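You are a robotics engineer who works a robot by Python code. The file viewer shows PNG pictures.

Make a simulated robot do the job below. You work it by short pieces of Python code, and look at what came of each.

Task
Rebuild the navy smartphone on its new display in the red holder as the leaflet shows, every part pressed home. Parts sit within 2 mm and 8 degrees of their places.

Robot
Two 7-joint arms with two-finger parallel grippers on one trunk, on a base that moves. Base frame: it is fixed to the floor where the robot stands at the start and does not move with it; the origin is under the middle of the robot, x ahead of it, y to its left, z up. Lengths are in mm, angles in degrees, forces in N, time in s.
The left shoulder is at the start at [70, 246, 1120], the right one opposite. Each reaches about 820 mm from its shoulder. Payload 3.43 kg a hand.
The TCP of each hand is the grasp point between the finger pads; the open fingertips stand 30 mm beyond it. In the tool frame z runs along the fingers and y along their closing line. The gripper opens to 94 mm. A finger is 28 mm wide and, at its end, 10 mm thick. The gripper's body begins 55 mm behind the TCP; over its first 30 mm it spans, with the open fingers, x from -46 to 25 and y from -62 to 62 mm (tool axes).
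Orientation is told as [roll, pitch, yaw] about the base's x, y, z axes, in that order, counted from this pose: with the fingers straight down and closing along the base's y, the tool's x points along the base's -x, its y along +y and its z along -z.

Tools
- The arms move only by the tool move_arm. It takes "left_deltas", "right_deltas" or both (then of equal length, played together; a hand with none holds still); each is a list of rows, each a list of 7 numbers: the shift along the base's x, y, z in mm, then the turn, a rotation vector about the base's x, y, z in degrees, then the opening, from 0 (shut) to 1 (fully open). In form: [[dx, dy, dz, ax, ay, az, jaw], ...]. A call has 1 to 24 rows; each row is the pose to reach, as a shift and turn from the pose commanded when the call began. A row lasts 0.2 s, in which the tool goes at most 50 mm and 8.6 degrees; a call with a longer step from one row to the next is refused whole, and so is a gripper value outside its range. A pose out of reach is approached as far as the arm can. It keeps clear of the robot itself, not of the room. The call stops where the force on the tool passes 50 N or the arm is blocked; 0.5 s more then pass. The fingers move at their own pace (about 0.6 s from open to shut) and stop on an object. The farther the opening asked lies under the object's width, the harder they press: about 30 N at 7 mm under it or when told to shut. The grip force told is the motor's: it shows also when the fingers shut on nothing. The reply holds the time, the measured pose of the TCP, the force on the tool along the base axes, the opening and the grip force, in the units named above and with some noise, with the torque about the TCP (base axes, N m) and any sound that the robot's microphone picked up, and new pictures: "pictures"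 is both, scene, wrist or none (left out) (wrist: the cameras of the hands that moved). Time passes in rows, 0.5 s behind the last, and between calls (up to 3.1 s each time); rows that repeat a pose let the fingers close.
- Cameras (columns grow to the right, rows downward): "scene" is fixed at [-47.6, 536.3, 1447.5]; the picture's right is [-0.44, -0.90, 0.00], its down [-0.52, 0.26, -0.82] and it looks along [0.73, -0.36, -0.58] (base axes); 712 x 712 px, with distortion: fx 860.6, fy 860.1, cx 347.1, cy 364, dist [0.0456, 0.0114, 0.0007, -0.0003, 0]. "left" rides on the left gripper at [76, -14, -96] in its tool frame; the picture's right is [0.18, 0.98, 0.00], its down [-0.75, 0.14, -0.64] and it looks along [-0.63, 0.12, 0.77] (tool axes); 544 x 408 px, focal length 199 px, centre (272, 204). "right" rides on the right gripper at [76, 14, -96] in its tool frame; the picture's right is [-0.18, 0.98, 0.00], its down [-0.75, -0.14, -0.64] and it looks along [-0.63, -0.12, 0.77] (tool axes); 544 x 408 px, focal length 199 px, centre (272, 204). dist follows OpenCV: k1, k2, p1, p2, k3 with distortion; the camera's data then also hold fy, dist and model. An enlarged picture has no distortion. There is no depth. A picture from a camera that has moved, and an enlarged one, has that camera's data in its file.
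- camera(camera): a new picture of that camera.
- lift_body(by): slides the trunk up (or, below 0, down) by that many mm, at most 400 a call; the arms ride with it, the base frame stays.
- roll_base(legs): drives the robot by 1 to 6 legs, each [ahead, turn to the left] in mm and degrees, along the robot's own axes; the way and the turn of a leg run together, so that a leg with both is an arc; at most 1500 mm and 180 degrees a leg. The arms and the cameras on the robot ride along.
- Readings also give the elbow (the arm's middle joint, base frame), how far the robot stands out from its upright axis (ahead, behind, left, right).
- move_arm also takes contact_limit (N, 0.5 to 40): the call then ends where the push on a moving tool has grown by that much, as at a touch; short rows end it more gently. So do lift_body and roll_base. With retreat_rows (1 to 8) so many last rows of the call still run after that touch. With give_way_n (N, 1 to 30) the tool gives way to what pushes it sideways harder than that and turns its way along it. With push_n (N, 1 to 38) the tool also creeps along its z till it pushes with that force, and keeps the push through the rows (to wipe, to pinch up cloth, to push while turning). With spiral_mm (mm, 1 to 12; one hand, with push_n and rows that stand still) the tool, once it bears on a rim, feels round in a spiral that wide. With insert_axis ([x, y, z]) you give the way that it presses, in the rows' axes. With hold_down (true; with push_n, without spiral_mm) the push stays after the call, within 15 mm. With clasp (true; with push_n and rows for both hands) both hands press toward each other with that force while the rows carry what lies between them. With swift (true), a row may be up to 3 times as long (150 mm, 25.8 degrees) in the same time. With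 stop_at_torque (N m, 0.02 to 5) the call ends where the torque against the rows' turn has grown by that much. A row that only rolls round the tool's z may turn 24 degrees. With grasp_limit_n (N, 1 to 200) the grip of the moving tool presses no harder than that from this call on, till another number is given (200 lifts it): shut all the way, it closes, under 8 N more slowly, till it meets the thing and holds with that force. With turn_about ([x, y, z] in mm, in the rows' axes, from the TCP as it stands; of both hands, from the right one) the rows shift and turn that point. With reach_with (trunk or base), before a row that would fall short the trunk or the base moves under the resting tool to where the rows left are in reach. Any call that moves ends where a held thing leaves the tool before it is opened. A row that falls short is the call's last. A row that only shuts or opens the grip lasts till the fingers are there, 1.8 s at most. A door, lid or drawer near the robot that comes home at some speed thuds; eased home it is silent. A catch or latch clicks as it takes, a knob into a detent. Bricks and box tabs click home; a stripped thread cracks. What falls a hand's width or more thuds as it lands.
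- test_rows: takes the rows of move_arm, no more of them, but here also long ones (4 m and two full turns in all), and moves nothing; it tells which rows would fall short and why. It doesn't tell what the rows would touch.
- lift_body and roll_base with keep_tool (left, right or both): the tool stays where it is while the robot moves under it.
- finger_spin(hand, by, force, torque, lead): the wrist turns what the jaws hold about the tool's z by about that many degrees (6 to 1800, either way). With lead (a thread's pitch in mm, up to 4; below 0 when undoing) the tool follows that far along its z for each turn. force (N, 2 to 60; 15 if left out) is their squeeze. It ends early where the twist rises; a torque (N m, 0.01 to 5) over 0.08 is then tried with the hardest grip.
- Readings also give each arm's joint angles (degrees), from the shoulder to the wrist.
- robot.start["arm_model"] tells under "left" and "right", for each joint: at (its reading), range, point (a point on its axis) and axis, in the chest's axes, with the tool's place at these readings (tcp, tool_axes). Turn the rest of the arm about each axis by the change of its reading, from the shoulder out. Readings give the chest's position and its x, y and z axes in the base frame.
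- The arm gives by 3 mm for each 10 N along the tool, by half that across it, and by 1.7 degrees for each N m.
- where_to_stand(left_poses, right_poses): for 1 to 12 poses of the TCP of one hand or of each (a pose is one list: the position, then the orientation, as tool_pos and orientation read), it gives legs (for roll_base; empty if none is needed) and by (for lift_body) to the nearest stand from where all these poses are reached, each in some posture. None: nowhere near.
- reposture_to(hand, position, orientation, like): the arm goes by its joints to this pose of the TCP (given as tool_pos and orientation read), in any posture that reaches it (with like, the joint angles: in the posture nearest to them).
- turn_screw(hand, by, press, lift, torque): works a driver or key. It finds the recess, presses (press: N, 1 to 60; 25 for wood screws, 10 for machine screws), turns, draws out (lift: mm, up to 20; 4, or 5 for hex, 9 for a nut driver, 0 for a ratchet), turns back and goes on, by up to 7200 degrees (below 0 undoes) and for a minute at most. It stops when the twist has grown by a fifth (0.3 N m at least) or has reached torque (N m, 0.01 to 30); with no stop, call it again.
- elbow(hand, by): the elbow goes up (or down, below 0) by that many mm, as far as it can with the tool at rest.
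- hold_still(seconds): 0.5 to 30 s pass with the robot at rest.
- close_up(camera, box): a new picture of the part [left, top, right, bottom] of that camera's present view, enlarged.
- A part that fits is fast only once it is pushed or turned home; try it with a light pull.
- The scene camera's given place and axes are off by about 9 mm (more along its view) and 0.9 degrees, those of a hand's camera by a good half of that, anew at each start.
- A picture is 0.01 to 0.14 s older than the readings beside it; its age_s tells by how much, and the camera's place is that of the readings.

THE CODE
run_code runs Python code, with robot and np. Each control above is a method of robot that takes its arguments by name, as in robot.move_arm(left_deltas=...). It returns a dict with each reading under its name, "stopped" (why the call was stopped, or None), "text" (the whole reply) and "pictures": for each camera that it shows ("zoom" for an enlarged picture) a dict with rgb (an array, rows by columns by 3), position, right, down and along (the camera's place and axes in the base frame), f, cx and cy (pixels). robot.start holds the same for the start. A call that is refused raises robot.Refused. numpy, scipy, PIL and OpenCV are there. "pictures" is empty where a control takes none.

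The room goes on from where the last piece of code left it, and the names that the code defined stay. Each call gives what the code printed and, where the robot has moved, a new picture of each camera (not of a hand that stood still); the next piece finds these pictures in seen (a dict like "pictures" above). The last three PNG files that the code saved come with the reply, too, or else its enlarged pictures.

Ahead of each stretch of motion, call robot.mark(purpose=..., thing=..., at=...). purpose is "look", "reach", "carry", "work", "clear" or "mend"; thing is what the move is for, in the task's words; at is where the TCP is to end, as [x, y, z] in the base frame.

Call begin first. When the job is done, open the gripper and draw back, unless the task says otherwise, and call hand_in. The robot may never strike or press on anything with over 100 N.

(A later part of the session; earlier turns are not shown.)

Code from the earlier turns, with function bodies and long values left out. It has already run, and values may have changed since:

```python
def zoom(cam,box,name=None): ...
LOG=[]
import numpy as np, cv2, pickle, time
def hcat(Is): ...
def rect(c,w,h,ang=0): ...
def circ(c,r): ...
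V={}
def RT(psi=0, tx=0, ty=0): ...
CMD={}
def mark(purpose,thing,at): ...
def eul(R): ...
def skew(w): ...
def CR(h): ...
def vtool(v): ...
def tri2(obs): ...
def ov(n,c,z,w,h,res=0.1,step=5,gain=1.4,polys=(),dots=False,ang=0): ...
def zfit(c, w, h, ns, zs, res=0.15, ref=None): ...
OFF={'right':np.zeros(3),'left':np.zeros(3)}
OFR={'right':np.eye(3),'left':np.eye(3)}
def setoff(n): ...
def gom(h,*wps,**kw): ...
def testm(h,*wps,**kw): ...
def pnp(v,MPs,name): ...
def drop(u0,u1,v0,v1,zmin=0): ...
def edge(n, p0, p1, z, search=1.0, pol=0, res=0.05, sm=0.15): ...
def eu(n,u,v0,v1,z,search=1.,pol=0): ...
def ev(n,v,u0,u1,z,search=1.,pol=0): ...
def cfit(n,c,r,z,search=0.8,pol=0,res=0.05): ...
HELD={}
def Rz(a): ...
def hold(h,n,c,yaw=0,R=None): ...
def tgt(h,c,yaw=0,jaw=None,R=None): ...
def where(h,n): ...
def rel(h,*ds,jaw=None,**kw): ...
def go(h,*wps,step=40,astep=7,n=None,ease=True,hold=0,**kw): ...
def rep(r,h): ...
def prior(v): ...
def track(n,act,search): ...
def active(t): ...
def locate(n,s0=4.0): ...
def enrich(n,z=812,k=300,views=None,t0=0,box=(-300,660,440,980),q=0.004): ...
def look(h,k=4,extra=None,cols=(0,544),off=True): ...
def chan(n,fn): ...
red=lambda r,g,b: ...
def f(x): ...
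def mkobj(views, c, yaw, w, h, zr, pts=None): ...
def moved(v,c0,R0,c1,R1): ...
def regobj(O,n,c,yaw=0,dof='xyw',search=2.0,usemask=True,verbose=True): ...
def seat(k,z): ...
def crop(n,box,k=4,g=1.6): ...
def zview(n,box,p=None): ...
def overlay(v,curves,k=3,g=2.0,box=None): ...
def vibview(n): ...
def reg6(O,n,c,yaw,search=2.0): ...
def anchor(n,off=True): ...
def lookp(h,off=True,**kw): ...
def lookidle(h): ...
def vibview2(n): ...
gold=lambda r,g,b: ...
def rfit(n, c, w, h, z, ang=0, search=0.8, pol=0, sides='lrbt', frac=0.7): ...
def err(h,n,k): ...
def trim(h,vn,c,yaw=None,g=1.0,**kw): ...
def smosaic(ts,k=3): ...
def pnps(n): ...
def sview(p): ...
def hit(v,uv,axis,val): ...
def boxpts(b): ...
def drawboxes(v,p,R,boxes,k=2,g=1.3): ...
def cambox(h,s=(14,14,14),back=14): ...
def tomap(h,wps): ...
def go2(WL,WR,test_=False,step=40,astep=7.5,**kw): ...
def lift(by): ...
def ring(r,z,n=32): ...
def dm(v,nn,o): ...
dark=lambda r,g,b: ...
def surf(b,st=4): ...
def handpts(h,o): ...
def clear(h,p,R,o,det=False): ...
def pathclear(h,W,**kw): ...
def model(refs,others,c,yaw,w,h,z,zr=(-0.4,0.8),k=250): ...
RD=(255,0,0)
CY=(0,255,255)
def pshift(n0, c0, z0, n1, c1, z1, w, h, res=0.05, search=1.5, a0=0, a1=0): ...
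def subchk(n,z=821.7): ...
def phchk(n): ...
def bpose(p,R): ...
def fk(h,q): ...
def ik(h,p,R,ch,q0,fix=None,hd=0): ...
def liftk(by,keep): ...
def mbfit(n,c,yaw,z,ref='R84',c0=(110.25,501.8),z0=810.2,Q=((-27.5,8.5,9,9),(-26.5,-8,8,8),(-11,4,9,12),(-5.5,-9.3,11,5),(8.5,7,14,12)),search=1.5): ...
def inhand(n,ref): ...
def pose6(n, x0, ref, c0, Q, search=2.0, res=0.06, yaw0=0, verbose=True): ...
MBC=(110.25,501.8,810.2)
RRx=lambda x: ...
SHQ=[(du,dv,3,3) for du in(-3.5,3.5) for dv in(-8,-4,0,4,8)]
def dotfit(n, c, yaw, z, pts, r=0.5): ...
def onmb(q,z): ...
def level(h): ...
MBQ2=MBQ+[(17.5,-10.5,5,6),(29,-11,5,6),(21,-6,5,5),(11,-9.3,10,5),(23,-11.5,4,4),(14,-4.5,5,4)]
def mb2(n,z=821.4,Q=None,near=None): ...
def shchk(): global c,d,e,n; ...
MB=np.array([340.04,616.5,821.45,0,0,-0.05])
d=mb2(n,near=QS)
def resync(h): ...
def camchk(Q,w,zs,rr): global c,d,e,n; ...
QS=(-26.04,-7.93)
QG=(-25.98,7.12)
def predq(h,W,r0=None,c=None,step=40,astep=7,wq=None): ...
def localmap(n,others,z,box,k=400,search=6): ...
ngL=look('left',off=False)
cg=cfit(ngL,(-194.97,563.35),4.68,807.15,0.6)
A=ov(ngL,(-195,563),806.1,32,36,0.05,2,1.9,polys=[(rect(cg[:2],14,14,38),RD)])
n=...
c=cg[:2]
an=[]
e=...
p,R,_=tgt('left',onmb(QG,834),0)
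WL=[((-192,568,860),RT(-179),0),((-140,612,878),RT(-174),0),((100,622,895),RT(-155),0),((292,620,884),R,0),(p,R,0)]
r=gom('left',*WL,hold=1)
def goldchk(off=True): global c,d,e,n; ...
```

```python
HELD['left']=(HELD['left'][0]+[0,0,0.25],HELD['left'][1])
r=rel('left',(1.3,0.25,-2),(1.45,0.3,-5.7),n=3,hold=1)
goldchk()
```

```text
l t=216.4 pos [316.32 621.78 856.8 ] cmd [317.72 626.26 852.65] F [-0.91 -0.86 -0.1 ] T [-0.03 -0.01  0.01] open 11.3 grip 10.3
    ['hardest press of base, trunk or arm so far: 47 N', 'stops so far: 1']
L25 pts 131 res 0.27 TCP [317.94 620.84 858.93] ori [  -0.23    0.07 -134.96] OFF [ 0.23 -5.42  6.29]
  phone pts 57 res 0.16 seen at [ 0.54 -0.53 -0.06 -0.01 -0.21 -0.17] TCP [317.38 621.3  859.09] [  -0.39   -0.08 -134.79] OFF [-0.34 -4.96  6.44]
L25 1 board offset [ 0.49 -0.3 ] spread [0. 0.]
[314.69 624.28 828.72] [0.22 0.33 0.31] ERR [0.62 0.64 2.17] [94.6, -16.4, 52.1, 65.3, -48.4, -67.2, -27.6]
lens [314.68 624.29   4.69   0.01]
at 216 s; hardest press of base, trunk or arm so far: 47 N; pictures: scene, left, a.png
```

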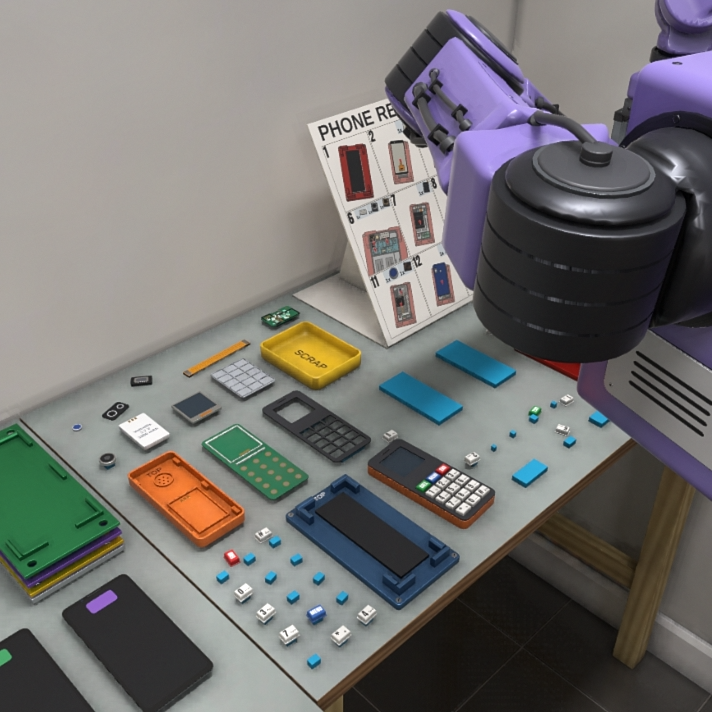

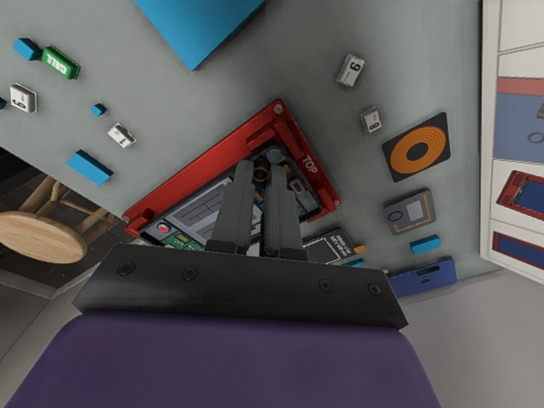

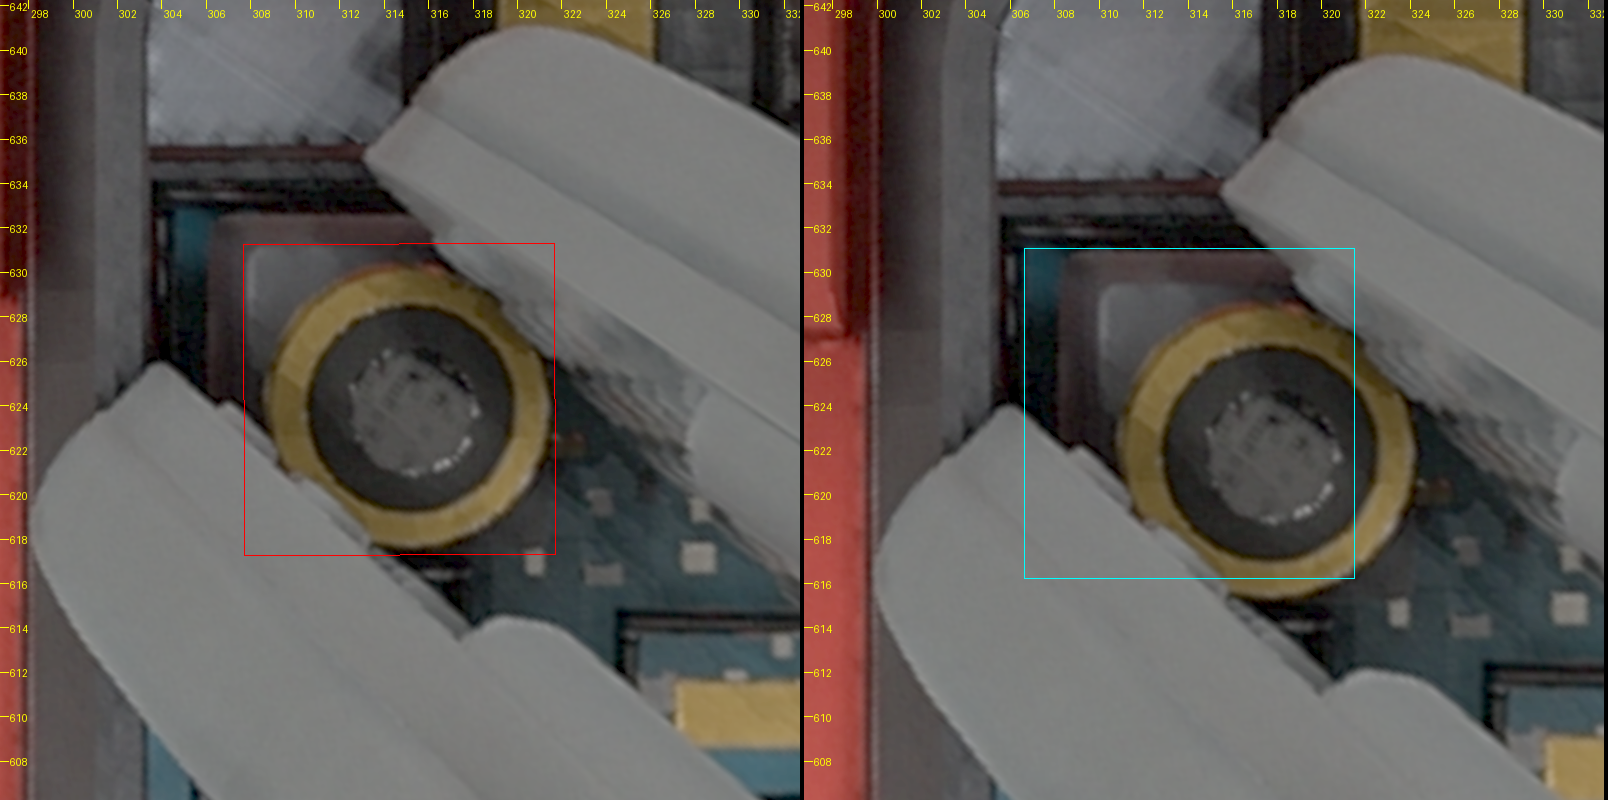

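```python
r=rel('left',(-0.5,-0.5,0),n=2,hold=1)
goldchk(False)
```

```text
l t=217.1 pos [315.19 621.52 855.4 ] cmd [317.22 625.76 852.65] F [ 0.1  -0.03  0.  ] T [ 0.   -0.02  0.03] open 11.3 grip 10.4
    ['hardest press of base, trunk or arm so far: 47 N', 'stops so far: 1']
L26 pts 99 res 0.34 TCP [317.52 620.25 858.94] ori [  -0.21    0.09 -134.99] OFF [ 0.31 -5.5   6.29]
  phone pts 52 res 0.15 seen at [ 0.54 -0.52 -0.02 -0.03 -0.25 -0.19] TCP [316.98 620.68 859.09] [  -0.41   -0.06 -134.8 ] OFF [-0.24 -5.08  6.45]
numpy/_core/fromnumeric.py:3860: RuntimeWarning: Mean of empty slice.
  return _methods._mean(a, axis=axis, dtype=dtype,
numpy/_core/_methods.py:222: RuntimeWarning: Degrees of freedom <= 0 for slice
  ret = _var(a, axis=axis, dtype=dtype, out=out, ddof=ddof,
numpy/_core/_methods.py:180: RuntimeWarning: invalid value encountered in divide
  arrmean = um.true_divide(arrmean, div, out=arrmean,
numpy/_core/_methods.py:214: RuntimeWarning: invalid value encountered in scalar divide
  ret = ret.dtype.type(ret / rcount)
L26 0 board offset nan spread nan
[314.29 623.68 828.72] [0.25 0.33 0.29] ERR [0.22 0.03 2.17] [94.7, -16.3, 52.0, 65.7, -48.5, -67.0, -27.5]
lens [314.28 623.69   4.69   0.01]
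at 217 s; hardest press of base, trunk or arm so far: 47 N; pictures: scene, a.png
```

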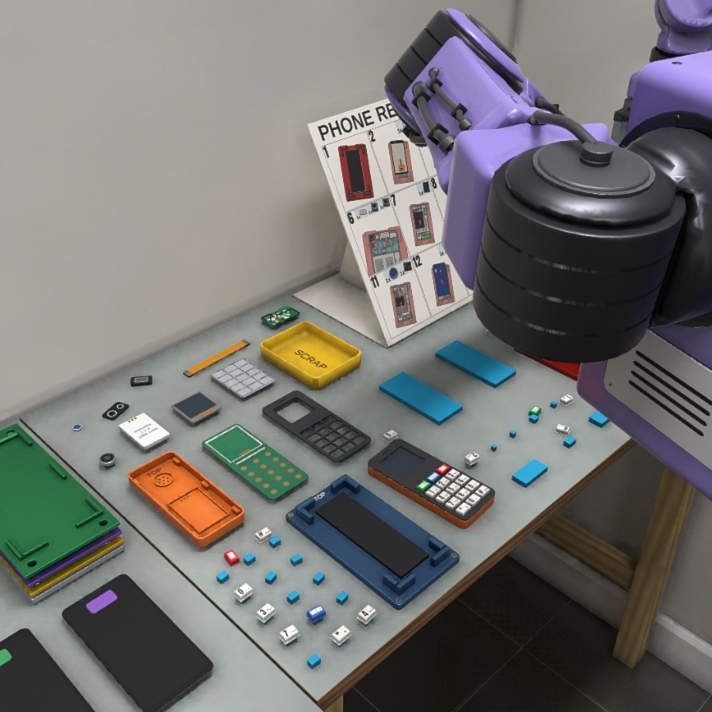

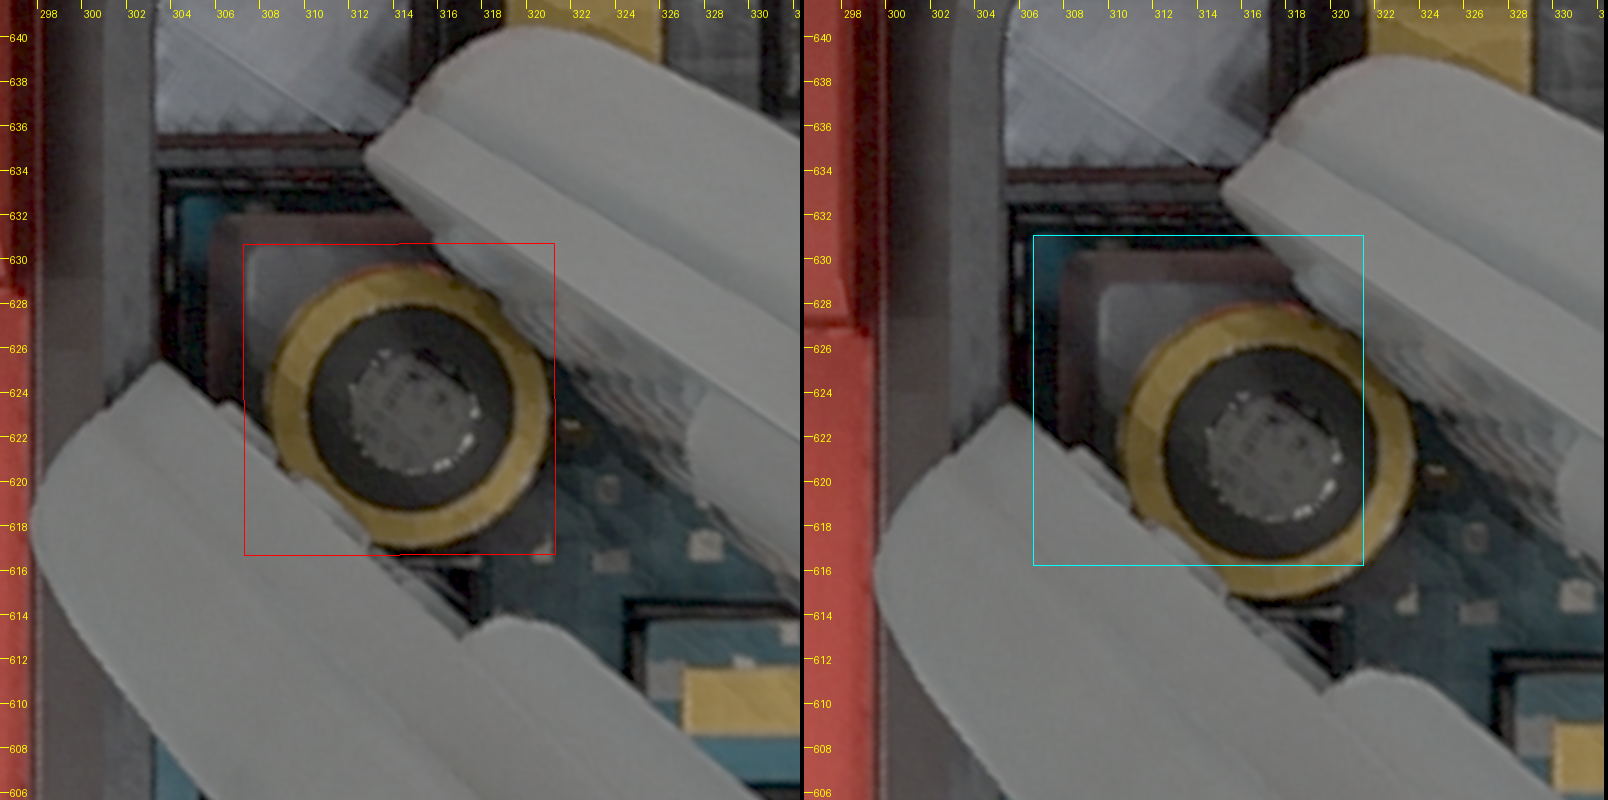

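```python
r=go('left',(CMD['left']['p'],None,15),n=2,ease=False)
n=lookp('left',off=False)
for z in(827.6,826.6): print(z,cfit(n,(314.3,623.7) if z>827 else (314.4,623.6),4.68,z,0.8))
hcat([ov(n,(314,623.6),826.5,32,32,0.045,2,1.8,polys=[(rect(onmb(QG,0)[:2],14,14),RD)]),ov(n,(314,623.6),822.5,32,32,0.045,2,1.8,polys=[(rect(onmb(QG,0)[:2],14.85,14.85),CY)])]).save('a.png')
```

```text
l t=217.9 pos [315.12 621.65 855.4 ] cmd [317.22 625.76 852.65] F [-1.04  0.02  0.4 ] T [-0.04  0.    0.01] open 15.1 grip 0.2
    ['hardest press of base, trunk or arm so far: 47 N', 'stops so far: 1']
L27 pts 83 res 0.32 TCP [317.49 620.36 858.96] ori [  -0.22    0.09 -134.98] OFF [ 0.28 -5.4   6.31]
  phone pts 38 res 0.17 seen at [ 0.51 -0.51  0.01 -0.01 -0.18 -0.2 ] TCP [316.91 620.78 859.03] [  -0.36   -0.03 -134.77] OFF [-0.3  -4.98  6.38]
827.6 [314.37 623.54   4.7    0.01]
826.6 [314.85 623.14   4.74   0.02]
at 218 s; hardest press of base, trunk or arm so far: 47 N; pictures: scene, left, a.png
```

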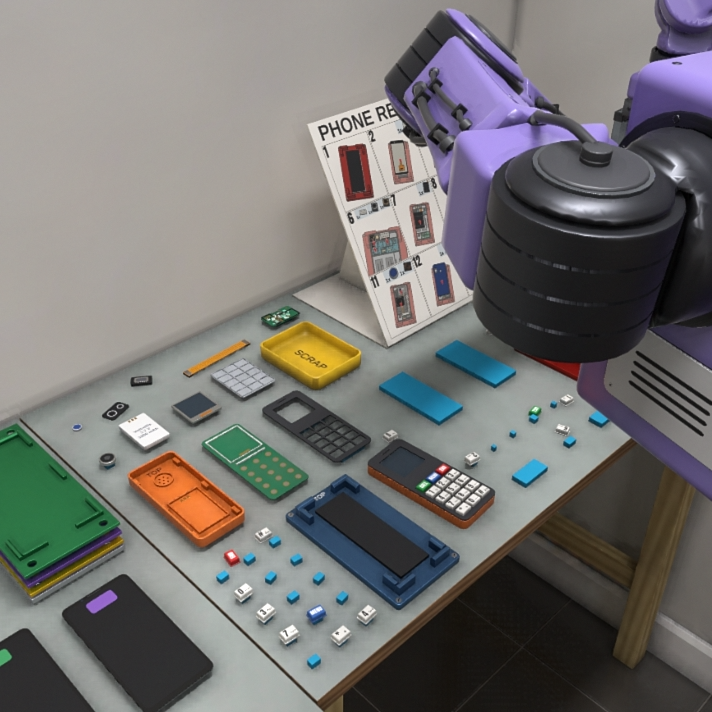

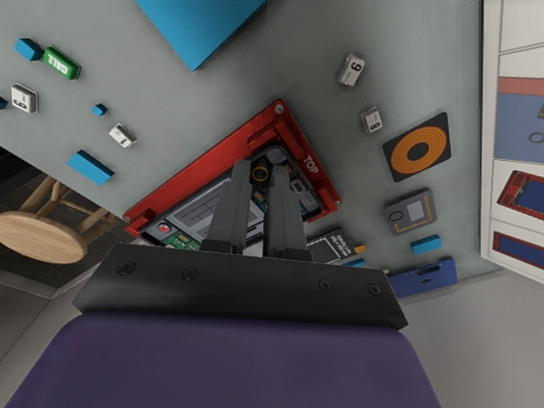

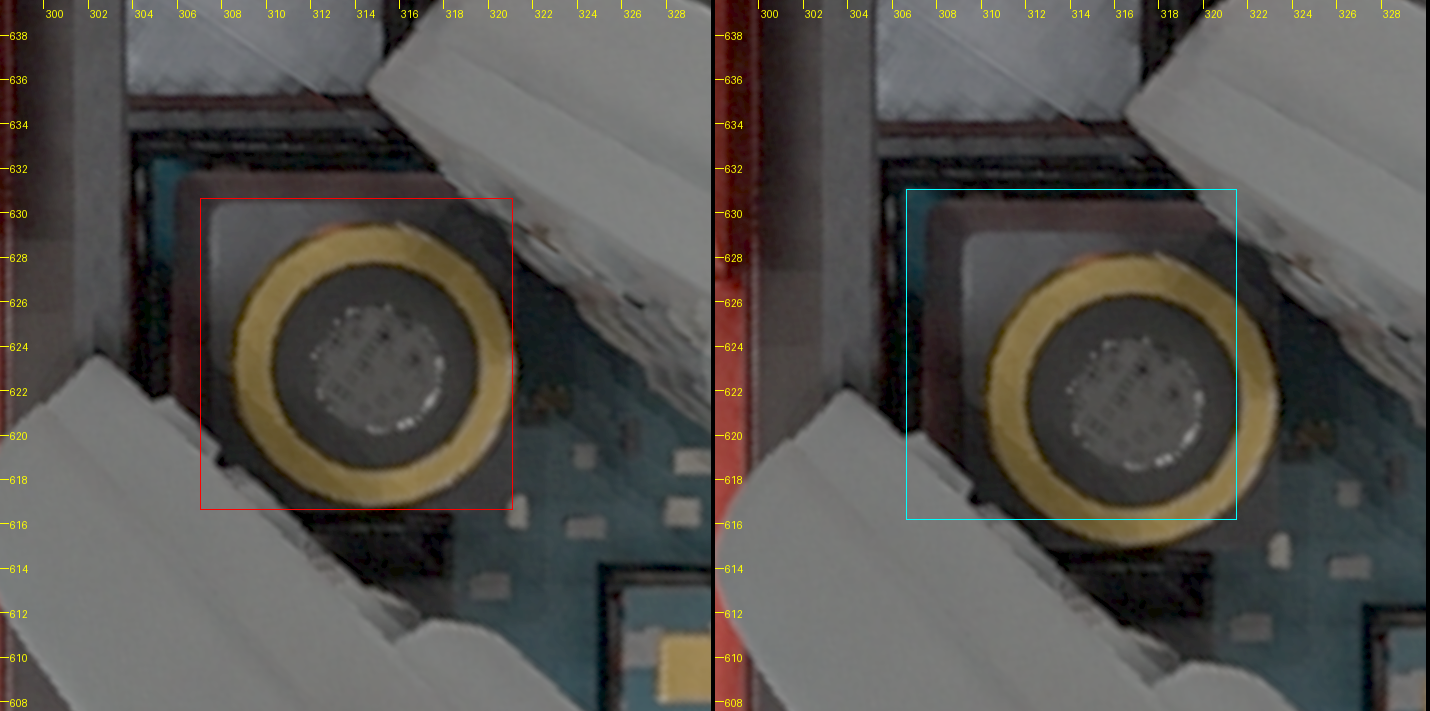

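```python
mark('work','gold camera',(321.8,625.2,857.7))
R=RT(-135)
r=gom('left',((318,622,862),R,12),((321.8,625.2,861.5),R,0),n=4,ease=False,hold=1)
r=rel('left',(0,0,-7.5),n=5,ease=False,hold=2)
n=lookp('left',off=False)
ov(n,(316,623.6),826.5,40,40,0.06,2,1.8).save('a.png')
```

```text
l t=219.1 pos [319.83 625.79 857.8 ] cmd [322.14 630.16 855.06] F [ 0.09  0.29 -0.2 ] T [-0.01  0.    0.03] open 0.9 grip 0.0
    ['hardest press of base, trunk or arm so far: 47 N', 'stops so far: 1']
l t=220.6 pos [318.73 625.31 853.6 ] cmd [322.14 630.16 847.56] F [-1.96 -0.52  8.1 ] T [-0.03  0.06  0.  ] open 0.0 grip 23.2
    ['heard: snap, pop', 'hardest press of base, trunk or arm so far: 47 N', 'stops so far: 1']
L28 pts 105 res 0.29 TCP [322.   623.59 857.33] ori [   0.13    0.01 -135.43] OFF [-0.13 -6.58  9.77]
  phone pts 86 res 0.19 seen at [ 0.57 -0.54 -0.18 -0.06 -0.06 -0.2 ] TCP [321.28 624.02 857.6 ] [   0.04    0.   -135.23] OFF [-0.86 -6.15 10.04]
at 221 s; hardest press of base, trunk or arm so far: 47 N; pictures: scene, left, a.png
```

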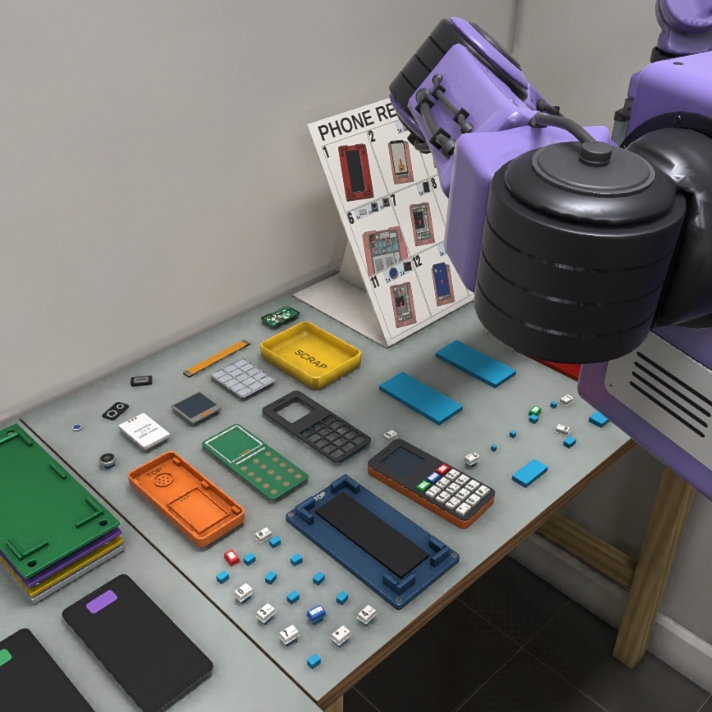

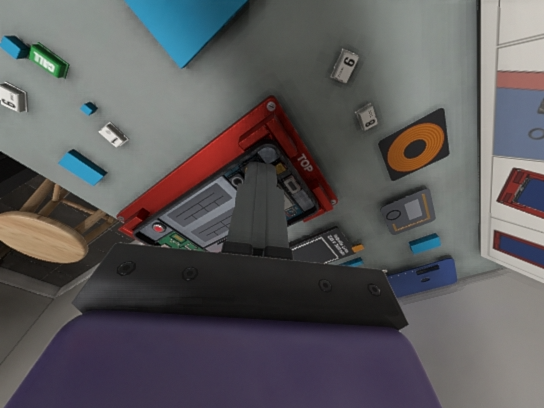

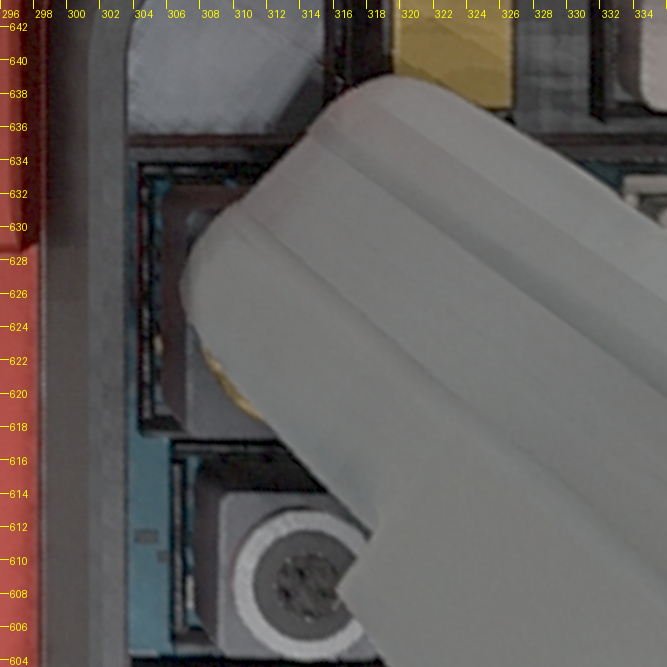

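```python
print(LOG[-1]['text'].split('\n')[-8:])
mark('clear','gold camera',(321.8,625.2,893))
OFF['left']=np.array([-0.3,-5.0,6.4])
r=gom('left',((322,625,893),RT(-135),0),step=15,hold=1)
n=lookp('left')
x=pose6(n,MB,'R84',MBC,MBQ2)
for z in(827.6,826.6): print(z,cfit(n,(314.2,623.6),4.68,z,0.8),cfit(n,(314,608.5),3.33,z,0.8))
ov(n,(325,620),826.5,64,60,0.055,5,1.8,polys=[(circ(onmb(QG,0)[:2],4.68),RD),(circ(onmb(QS,0)[:2],3.33),RD)]).save('a.png')
```

```text
['trunk travel left (down, up): [-796.0, 44.0]', 'robot x, y, heading: [233.9, -2.4, 2.3]', 'stands out: [525.0, 272.0, 315.0, 465.0]', 'chest position: [233.3, 1.6, 1213.3]', 'chest axes: [[0.9992, 0.0405, 0.0009], [-0.0405, 0.9992, -0.0003], [-0.0009, 0.0002, 1.0]]', 'heard: snap, pop', 'hardest press of base, trunk or arm so far: 47 N', 'stops so far: 1']
l t=221.6 pos [320.34 625.42 890.  ] cmd [322.3 630.  886.6] F [-0.25 -0.13  0.2 ] T [ 0.01 -0.01  0.01] open 0.0 grip 23.6
    ['hardest press of base, trunk or arm so far: 47 N', 'stops so far: 1']
L29 pts 162 res 0.23 TCP [322.56 623.75 892.34] ori [   0.23    0.17 -135.43] OFF [ 0.26 -6.25  5.74]
  phone pts 141 res 0.13 seen at [ 0.55 -0.5  -0.03  0.01 -0.03 -0.15] TCP [321.9  624.22 892.38] [   0.21    0.14 -135.28] OFF [-0.4  -5.78  5.78]
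pose6 5 [340.7  616.51 821.09  -0.22   0.09  -0.09] res 0.07
827.6 [314.28 624.08   4.67   0.02] [314.22 608.99   3.32   0.02]
826.6 [314.64 623.75   4.7    0.01] [314.58 608.57   3.35   0.02]
at 222 s; hardest press of base, trunk or arm so far: 47 N; pictures: scene, left, a.png
```

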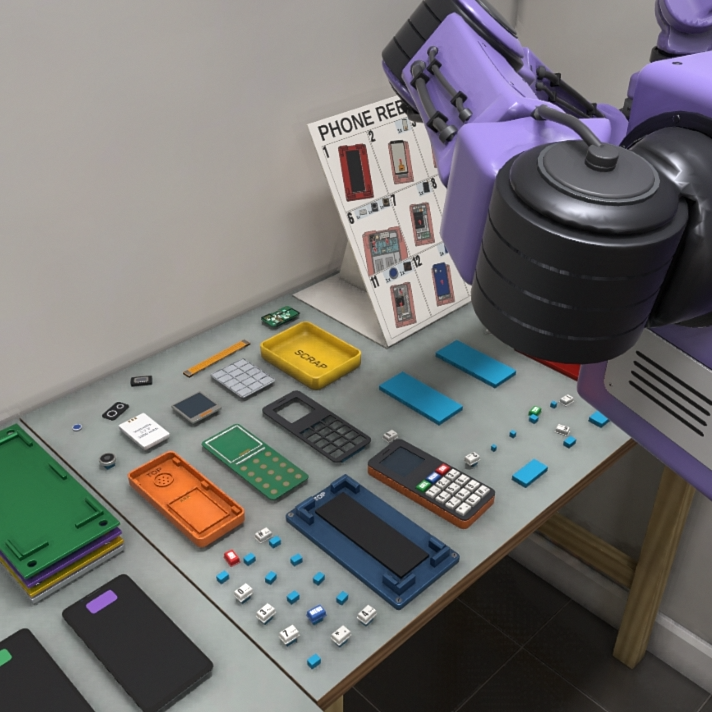

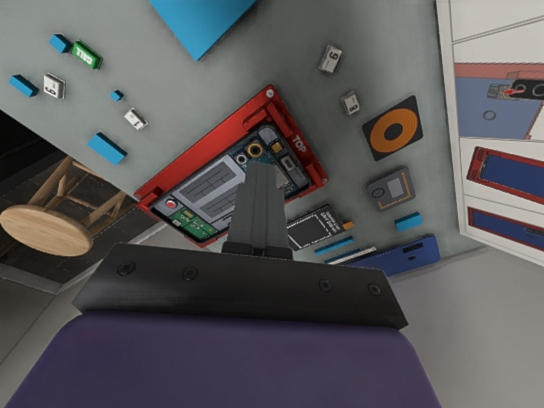

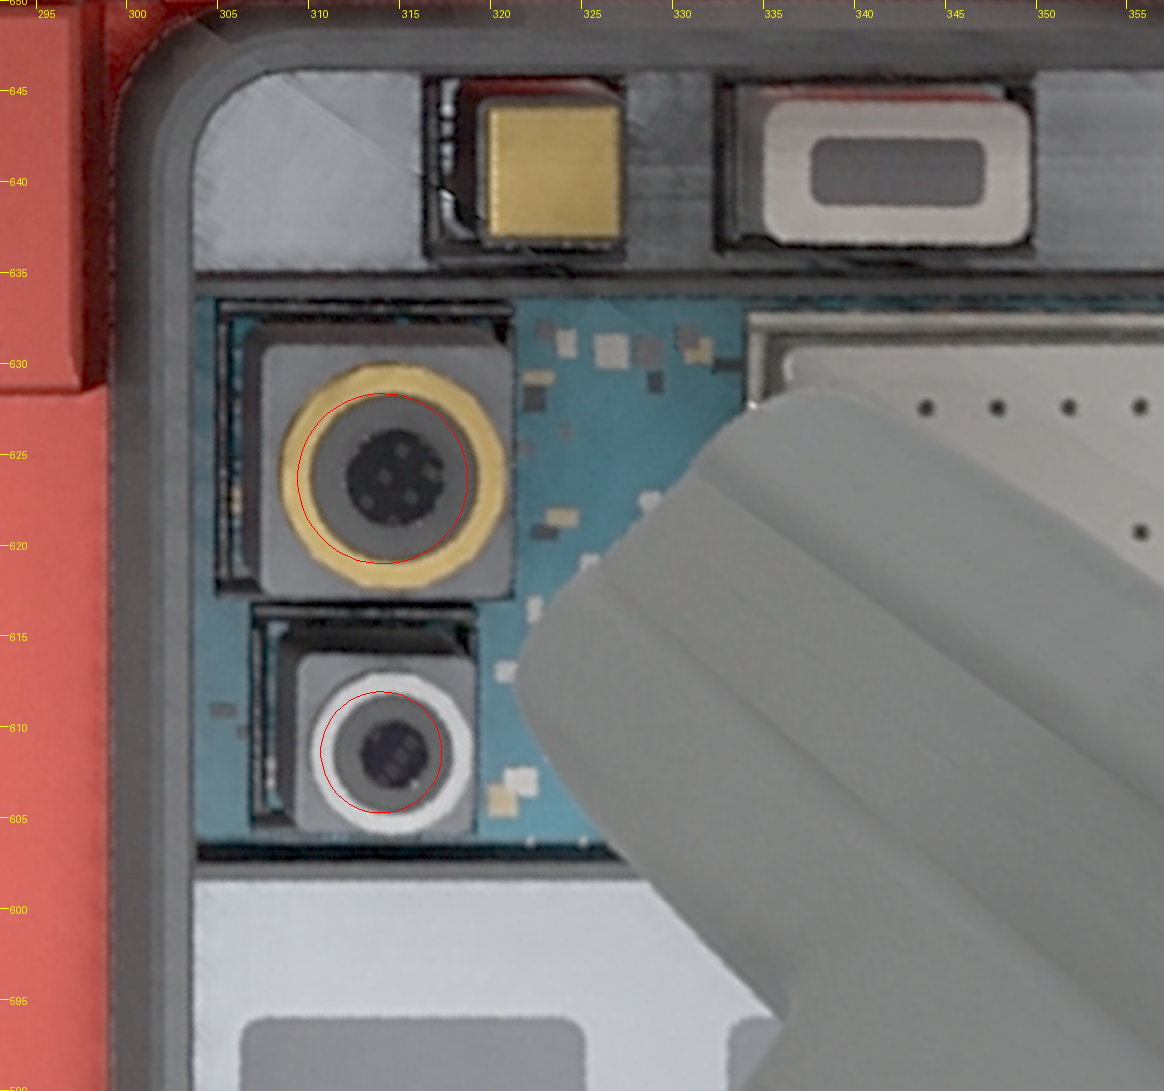

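```python
a=lookp('right',off=False)
z6=zview(a,None,zoom('right',[245,145,336,213]));V['Rz']=z6
print(V['L29']['o'],V[a]['o'])
Q=[(-14,10,7,8),(-8,12,8,5),(-17,-10,5,6),(-33,-8.5,3,4),(-17,3,4,8),(-3,13.5,4,3)]
mb2('L29',Q=Q,near=(-14,10));mb2('Rz',Q=MBQ2,near=(-14,10));mb2('L24',Q=Q,near=(-14,10));mb2('L18',Q=MBQ2,near=(-14,10));mb2('R109',Q=MBQ2,near=(-14,10))
for k in('L18','L24','L29','Rz','R109'):
    print(k,'fcam',rfit(k,(324.2,640),7,7,824.0,0,0.8,frac=0.6).round(2),'small',cfit(k,(314.2,608.5),3.33,826.6,0.8).round(2))
hcat([ov(k,(340,622),821.45,84,56,0.09,5,1.6) for k in('Rz','R109')]).save('a.png')
```

```text
R110 pts 218 res 0.24 TCP [ 445.99  597.75 1031.38] ori [-0.26 -0.61 92.06] OFF [ 2.18 -4.26  3.48]
  phone pts 193 res 0.09 seen at [ 0.37 -0.52 -0.33  0.11 -0.05 -0.15] TCP [ 445.72  598.96 1031.56] [-0.21 -0.51 92.21] OFF [ 1.91 -3.05  3.66]
[257.97 677.51 987.35] [ 521.66  582.71 1123.87]
L29 5 board offset [0.57 0.12] spread [0.06 0.19]
   near [[-14.0, 10.0, 0.6, 0.12], [-8.0, 12.0, 0.42, 0.13], [-3.0, 13.5, 0.57, -0.31], [-17.0, -10.0, 0.59, 0.11]]
Rz 10 board offset [0.35 0.17] spread [0.14 0.03]
   near [[-14.0, 10.0, 0.13, 0.2], [-8.0, 11.0, 0.36, 0.16], [-7.0, 1.0, 0.22, 0.2], [-17.0, -10.0, 0.04, 0.22]]
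L24 0 board offset nan spread nan
Traceback (most recent call last):
  File "code193", line 5, in <module>
    mb2('L29',Q=Q,near=(-14,10));mb2('Rz',Q=MBQ2,near=(-14,10));mb2('L24',Q=Q,near=(-14,10));mb2('L18',Q=MBQ2,near=(-14,10));mb2('R109',Q=MBQ2,near=(-14,10))
                                                                ~~~^^^^^^^^^^^^^^^^^^^^^^^^^
  File "code153", line 9, in mb2
    k=np.argsort(np.linalg.norm(A-near,axis=1))[:4];print('   near',np.c_[A[k],B[k]].round(2).tolist());return np.r_[np.median(B[k],0),0]
                                ~^~~~~
ValueError: operands could not be broadcast together with shapes (0,) (2,)
at 222 s; hardest press of base, trunk or arm so far: 47 N; pictures: 2103_zoom.png, 2104_zoom.png, 2105_zoom.png
```

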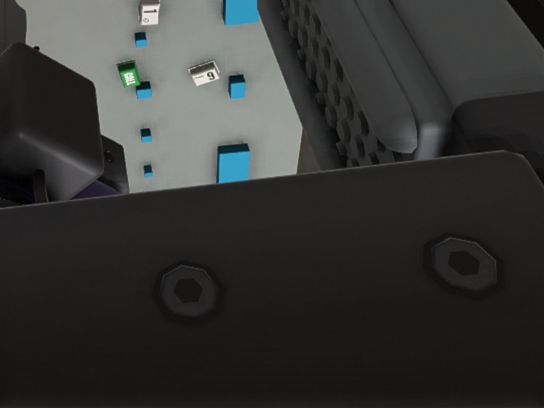

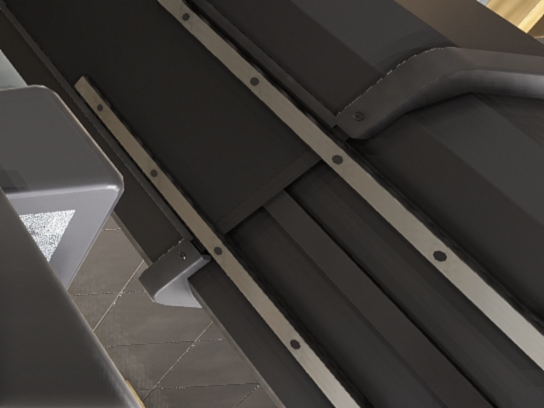

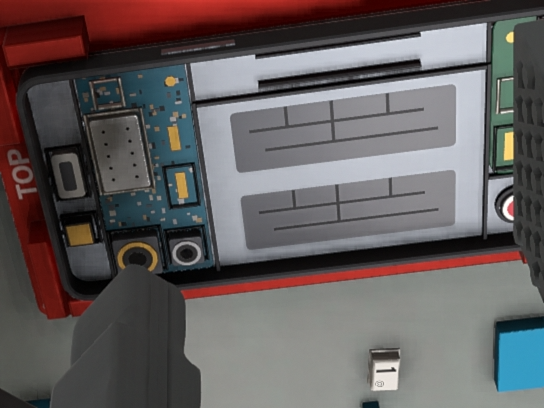

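```python
w=dict(V['R110']);anchor('R109',False)
for nm,q,z,ww,hh in(('floor L',(316,575),819.75,22,30),('floor R',(348,575),819.75,22,30),('fcam',(324.2,640),824,12,12),('ear',(344.2,640),822.7,18,11),('small',(314,608.5),826.6,11,11),('mb L',(326,622),821.45,9,14),('flex',(335,607),821.45,15,10),('pad',(352,607),821.45,14,10),('mb R',(368,612),821.45,10,16),('shield',(349,623),823.4,22,12),('sub',(345,510),821.3,24,10)):
    print(nm,np.round(pshift('R109',q,z,'R110',q,z,ww,hh,0.1,1.5)[0]-q,2))
hcat([ov(k,(340,622),821.45,84,56,0.09,5,1.6) for k in('R109','R110')]).save('a.png')
```

```text
phone pts 186 res 0.09 seen at [ 0.34 -0.53 -0.28  0.02 -0.03 -0.16] TCP [ 446.01  598.89 1030.81] [-0.23 -0.52 92.22] OFF [ 2.21 -3.11  2.91]
floor L [-0.   -0.03]
floor R [-0.01 -0.03]
fcam [-0.05  0.03]
ear [0. 0.]
small [0.54 0.14]
mb L [0.49 0.04]
flex [0.5 0.1]
pad [0.51 0.1 ]
mb R [0.47 0.07]
shield [0.53 0.11]
sub [-0.03 -0.1 ]
at 222 s; hardest press of base, trunk or arm so far: 47 N; pictures: a.png
```

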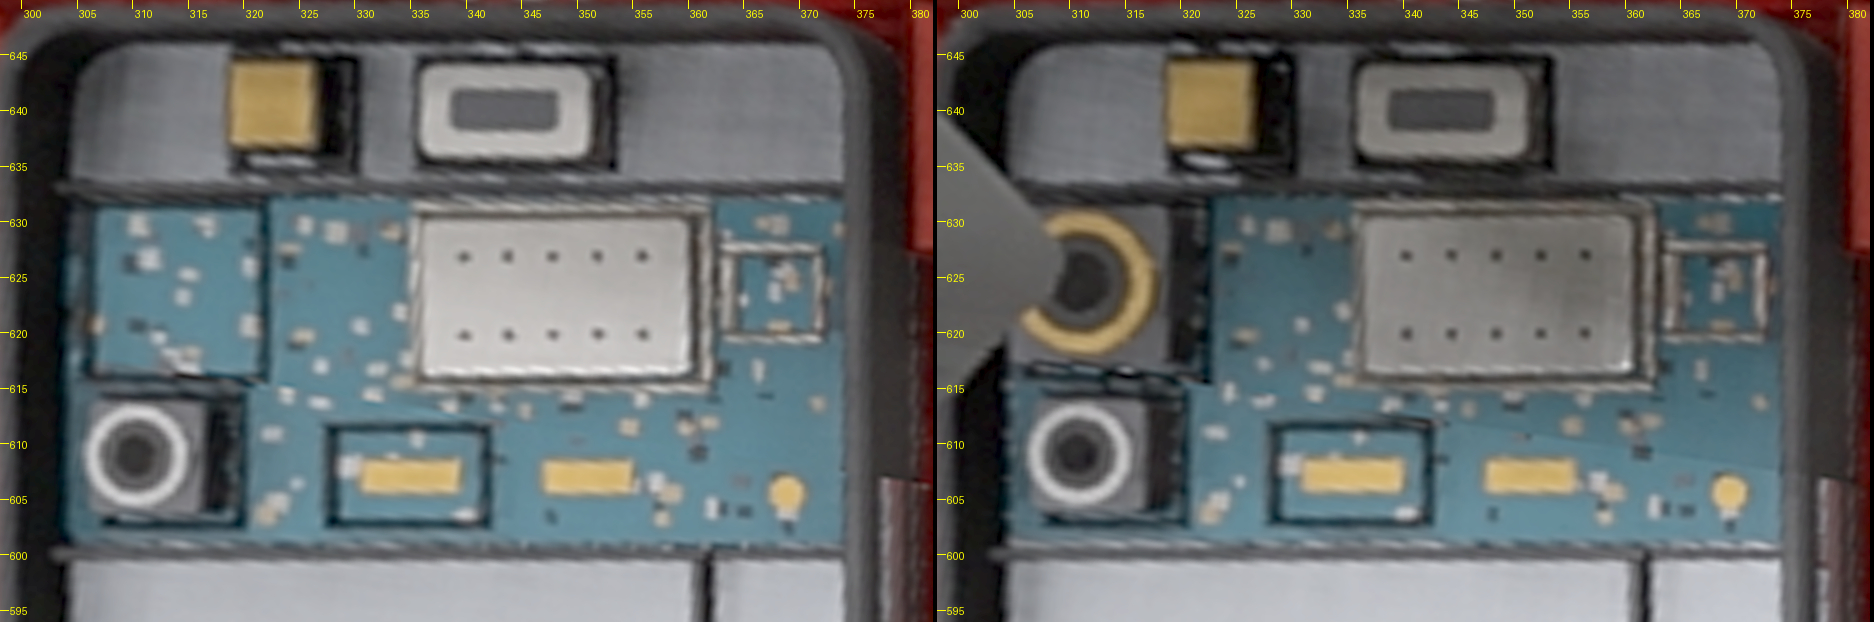

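```python
mark('mend','blue main board',(341.5,617,854.4))
W=[((338,618,870),RT(-135),0),((341.5,617,856.5),RT(-135),0)]
testm('left',*W,((341.5,617,846),RT(-135),0))
```

```text
2 every row is in reach
at 222 s; hardest press of base, trunk or arm so far: 47 N; pictures: scene
```

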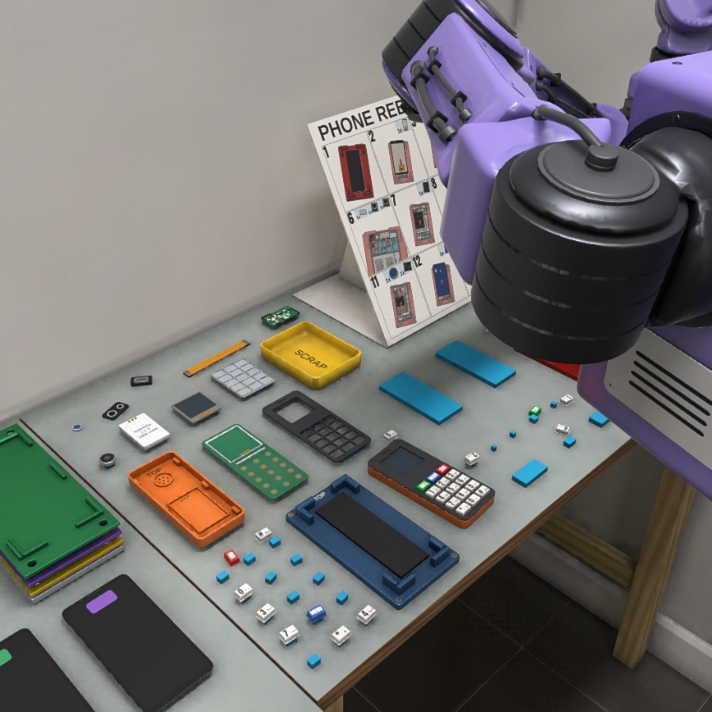

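```python
r=gom('left',*W,step=15)
r=rel('left',(0,0,-9.0),n=6,ease=False,hold=2)
n=lookp('left',off=False)
print(cfit(n,(314.2,623.6),4.68,826.6,0.8),cfit(n,(314,608.5),3.33,826.6,0.8))
ov(n,(325,620),826.5,56,56,0.07,5,1.8,polys=[(circ(onmb(QG,0)[:2],4.68),RD),(circ(onmb(QS,0)[:2],3.33),RD)]).save('a.png')
```

```text
l t=222.9 pos [338.9  618.44 853.7 ] cmd [341.9  622.78 850.72] F [0.57 0.45 0.1 ] T [-0.02  0.05 -0.01] open 0.0 grip 23.7
    ['hardest press of base, trunk or arm so far: 47 N', 'stops so far: 1']
l t=224.5 pos [338.45 618.38 851.3 ] cmd [341.9  622.78 841.72] F [-2.05 -0.81 14.5 ] T [0.03 0.04 0.03] open 0.0 grip 23.7
    ['hardest press of base, trunk or arm so far: 47 N', 'stops so far: 1']
L30 pts 107 res 0.31 TCP [342.   617.33 853.79] ori [   0.15    0.13 -134.89] OFF [ 0.1  -5.46 12.06]
  phone pts 151 res 0.20 seen at [ 0.57 -0.48 -0.13 -0.1  -0.03 -0.16] TCP [341.31 617.75 854.  ] [   0.06    0.18 -134.73] OFF [-0.59 -5.03 12.28]
[314.7  624.01   4.71   0.02] [314.67 608.83   3.36   0.01]
at 225 s; hardest press of base, trunk or arm so far: 47 N; pictures: scene, left, a.png
```

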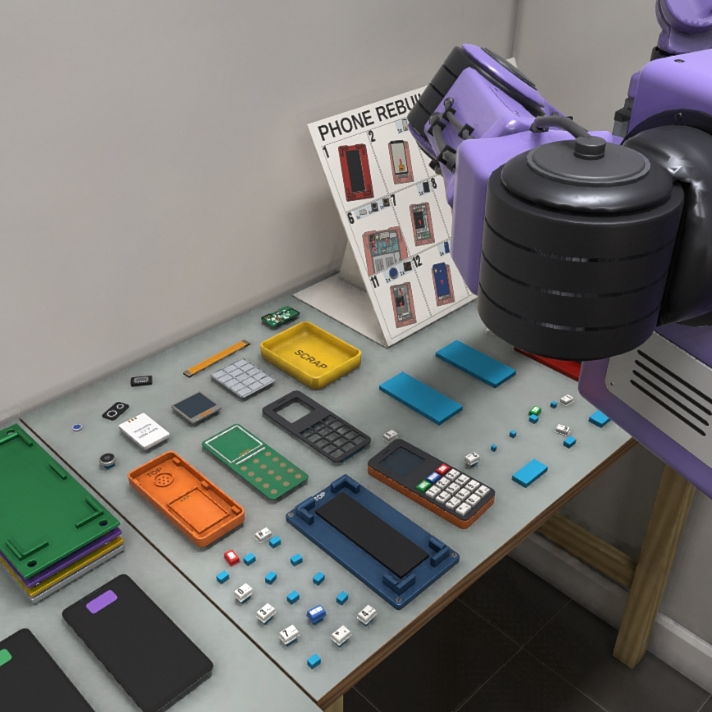

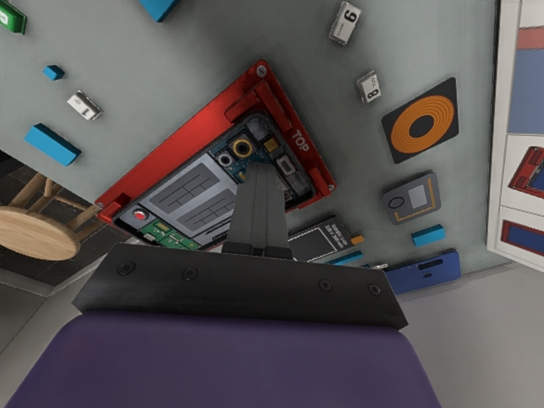

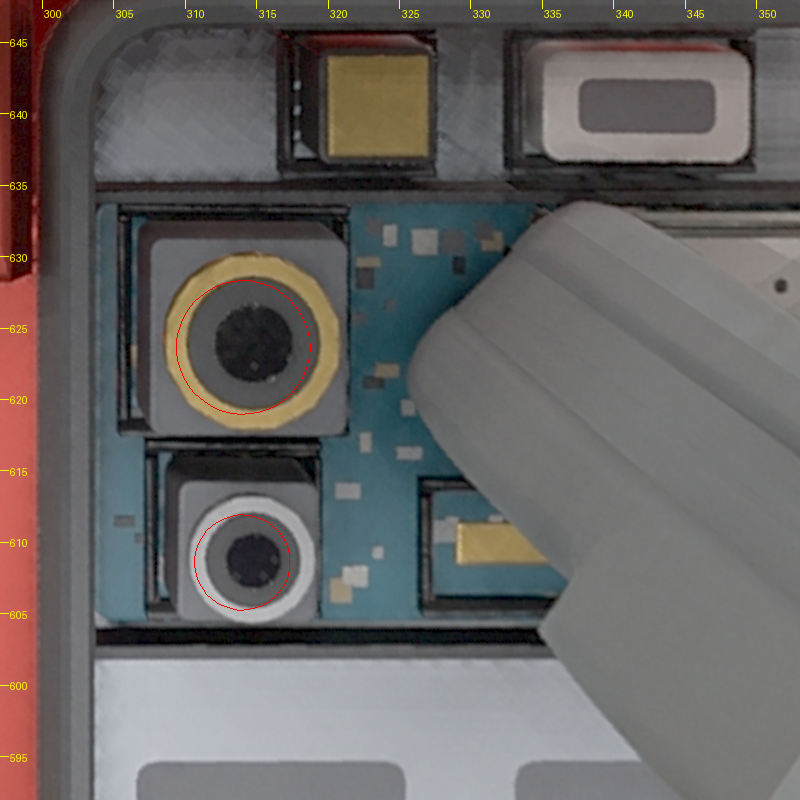

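```python
OFF['left']=np.array([-0.5,-5.2,5.8])
mark('mend','blue main board',(349.6,619,853.7))
R=RT(-180)
W=[((341.8,617.6,860),RT(-135),2),((346,618.5,865),RT(-160),20),((349.6,619,863),R,29),((349.6,619,856),R,29)]
testm('left',*W,((349.6,619,846),R,29));print(pathclear('left',W))
```

```text
9 every row is in reach
[99.0, 99.0, 99.0, 99.0, 99.0, 99.0, 99.0, 99.0, 99.0]
at 225 s; hardest press of base, trunk or arm so far: 47 N; pictures: scene
```

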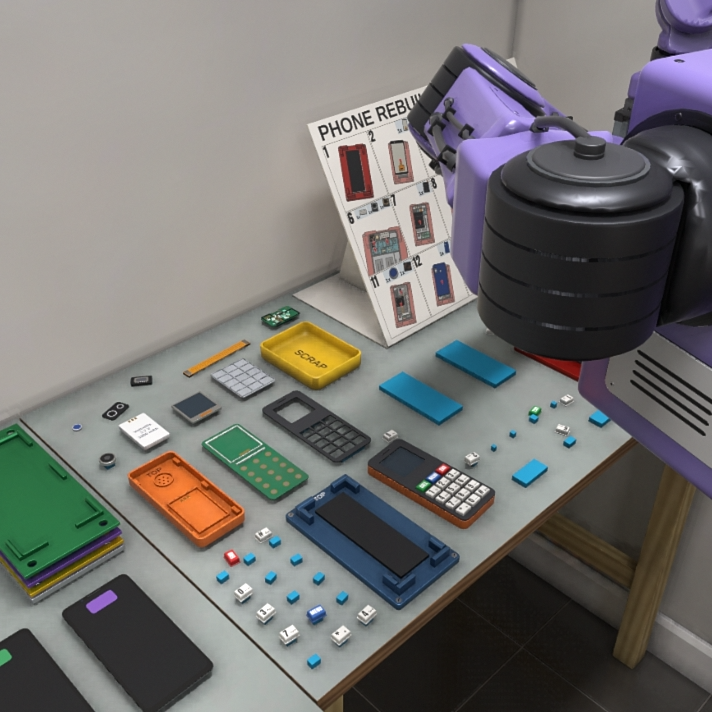

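```python
W=[((341.8,617.6,860),RT(-135),2),((346,618.5,865),RT(-160),20),((349.6,619,860.5),R,28)]
r=gom('left',*W,hold=1)
n=lookp('left')
c,yw=dotfit(n,(349.6,623.45),90,823.4,SHQ)
ov(n,(345,620),823.4,64,50,0.06,5,1.6,polys=[(rect(c[:2],24,14),RD)]).save('a.png')
```

```text
l t=227.0 pos [349.01 619.79 857.3 ] cmd [350.1 624.2 854.7] F [-0.35  0.22  0.2 ] T [ 0.01 -0.01  0.01] open 28.1 grip 0.1
    ['hardest press of base, trunk or arm so far: 47 N', 'stops so far: 1']
L31 pts 192 res 0.36 TCP [350.37 618.8  861.06] ori [  -0.03   -0.21 -179.85] OFF [ 0.27 -5.4   6.36]
  phone pts 10 res 0.09 seen at [ 0.47 -0.11  0.46  0.01 -0.   -0.05] TCP [349.85 618.92 860.59] [  -0.02   -0.21 -179.8 ] OFF [-0.25 -5.28  5.89]
10 [349.76 622.86 822.83] 90.43
at 227 s; hardest press of base, trunk or arm so far: 47 N; pictures: scene, left, a.png
```

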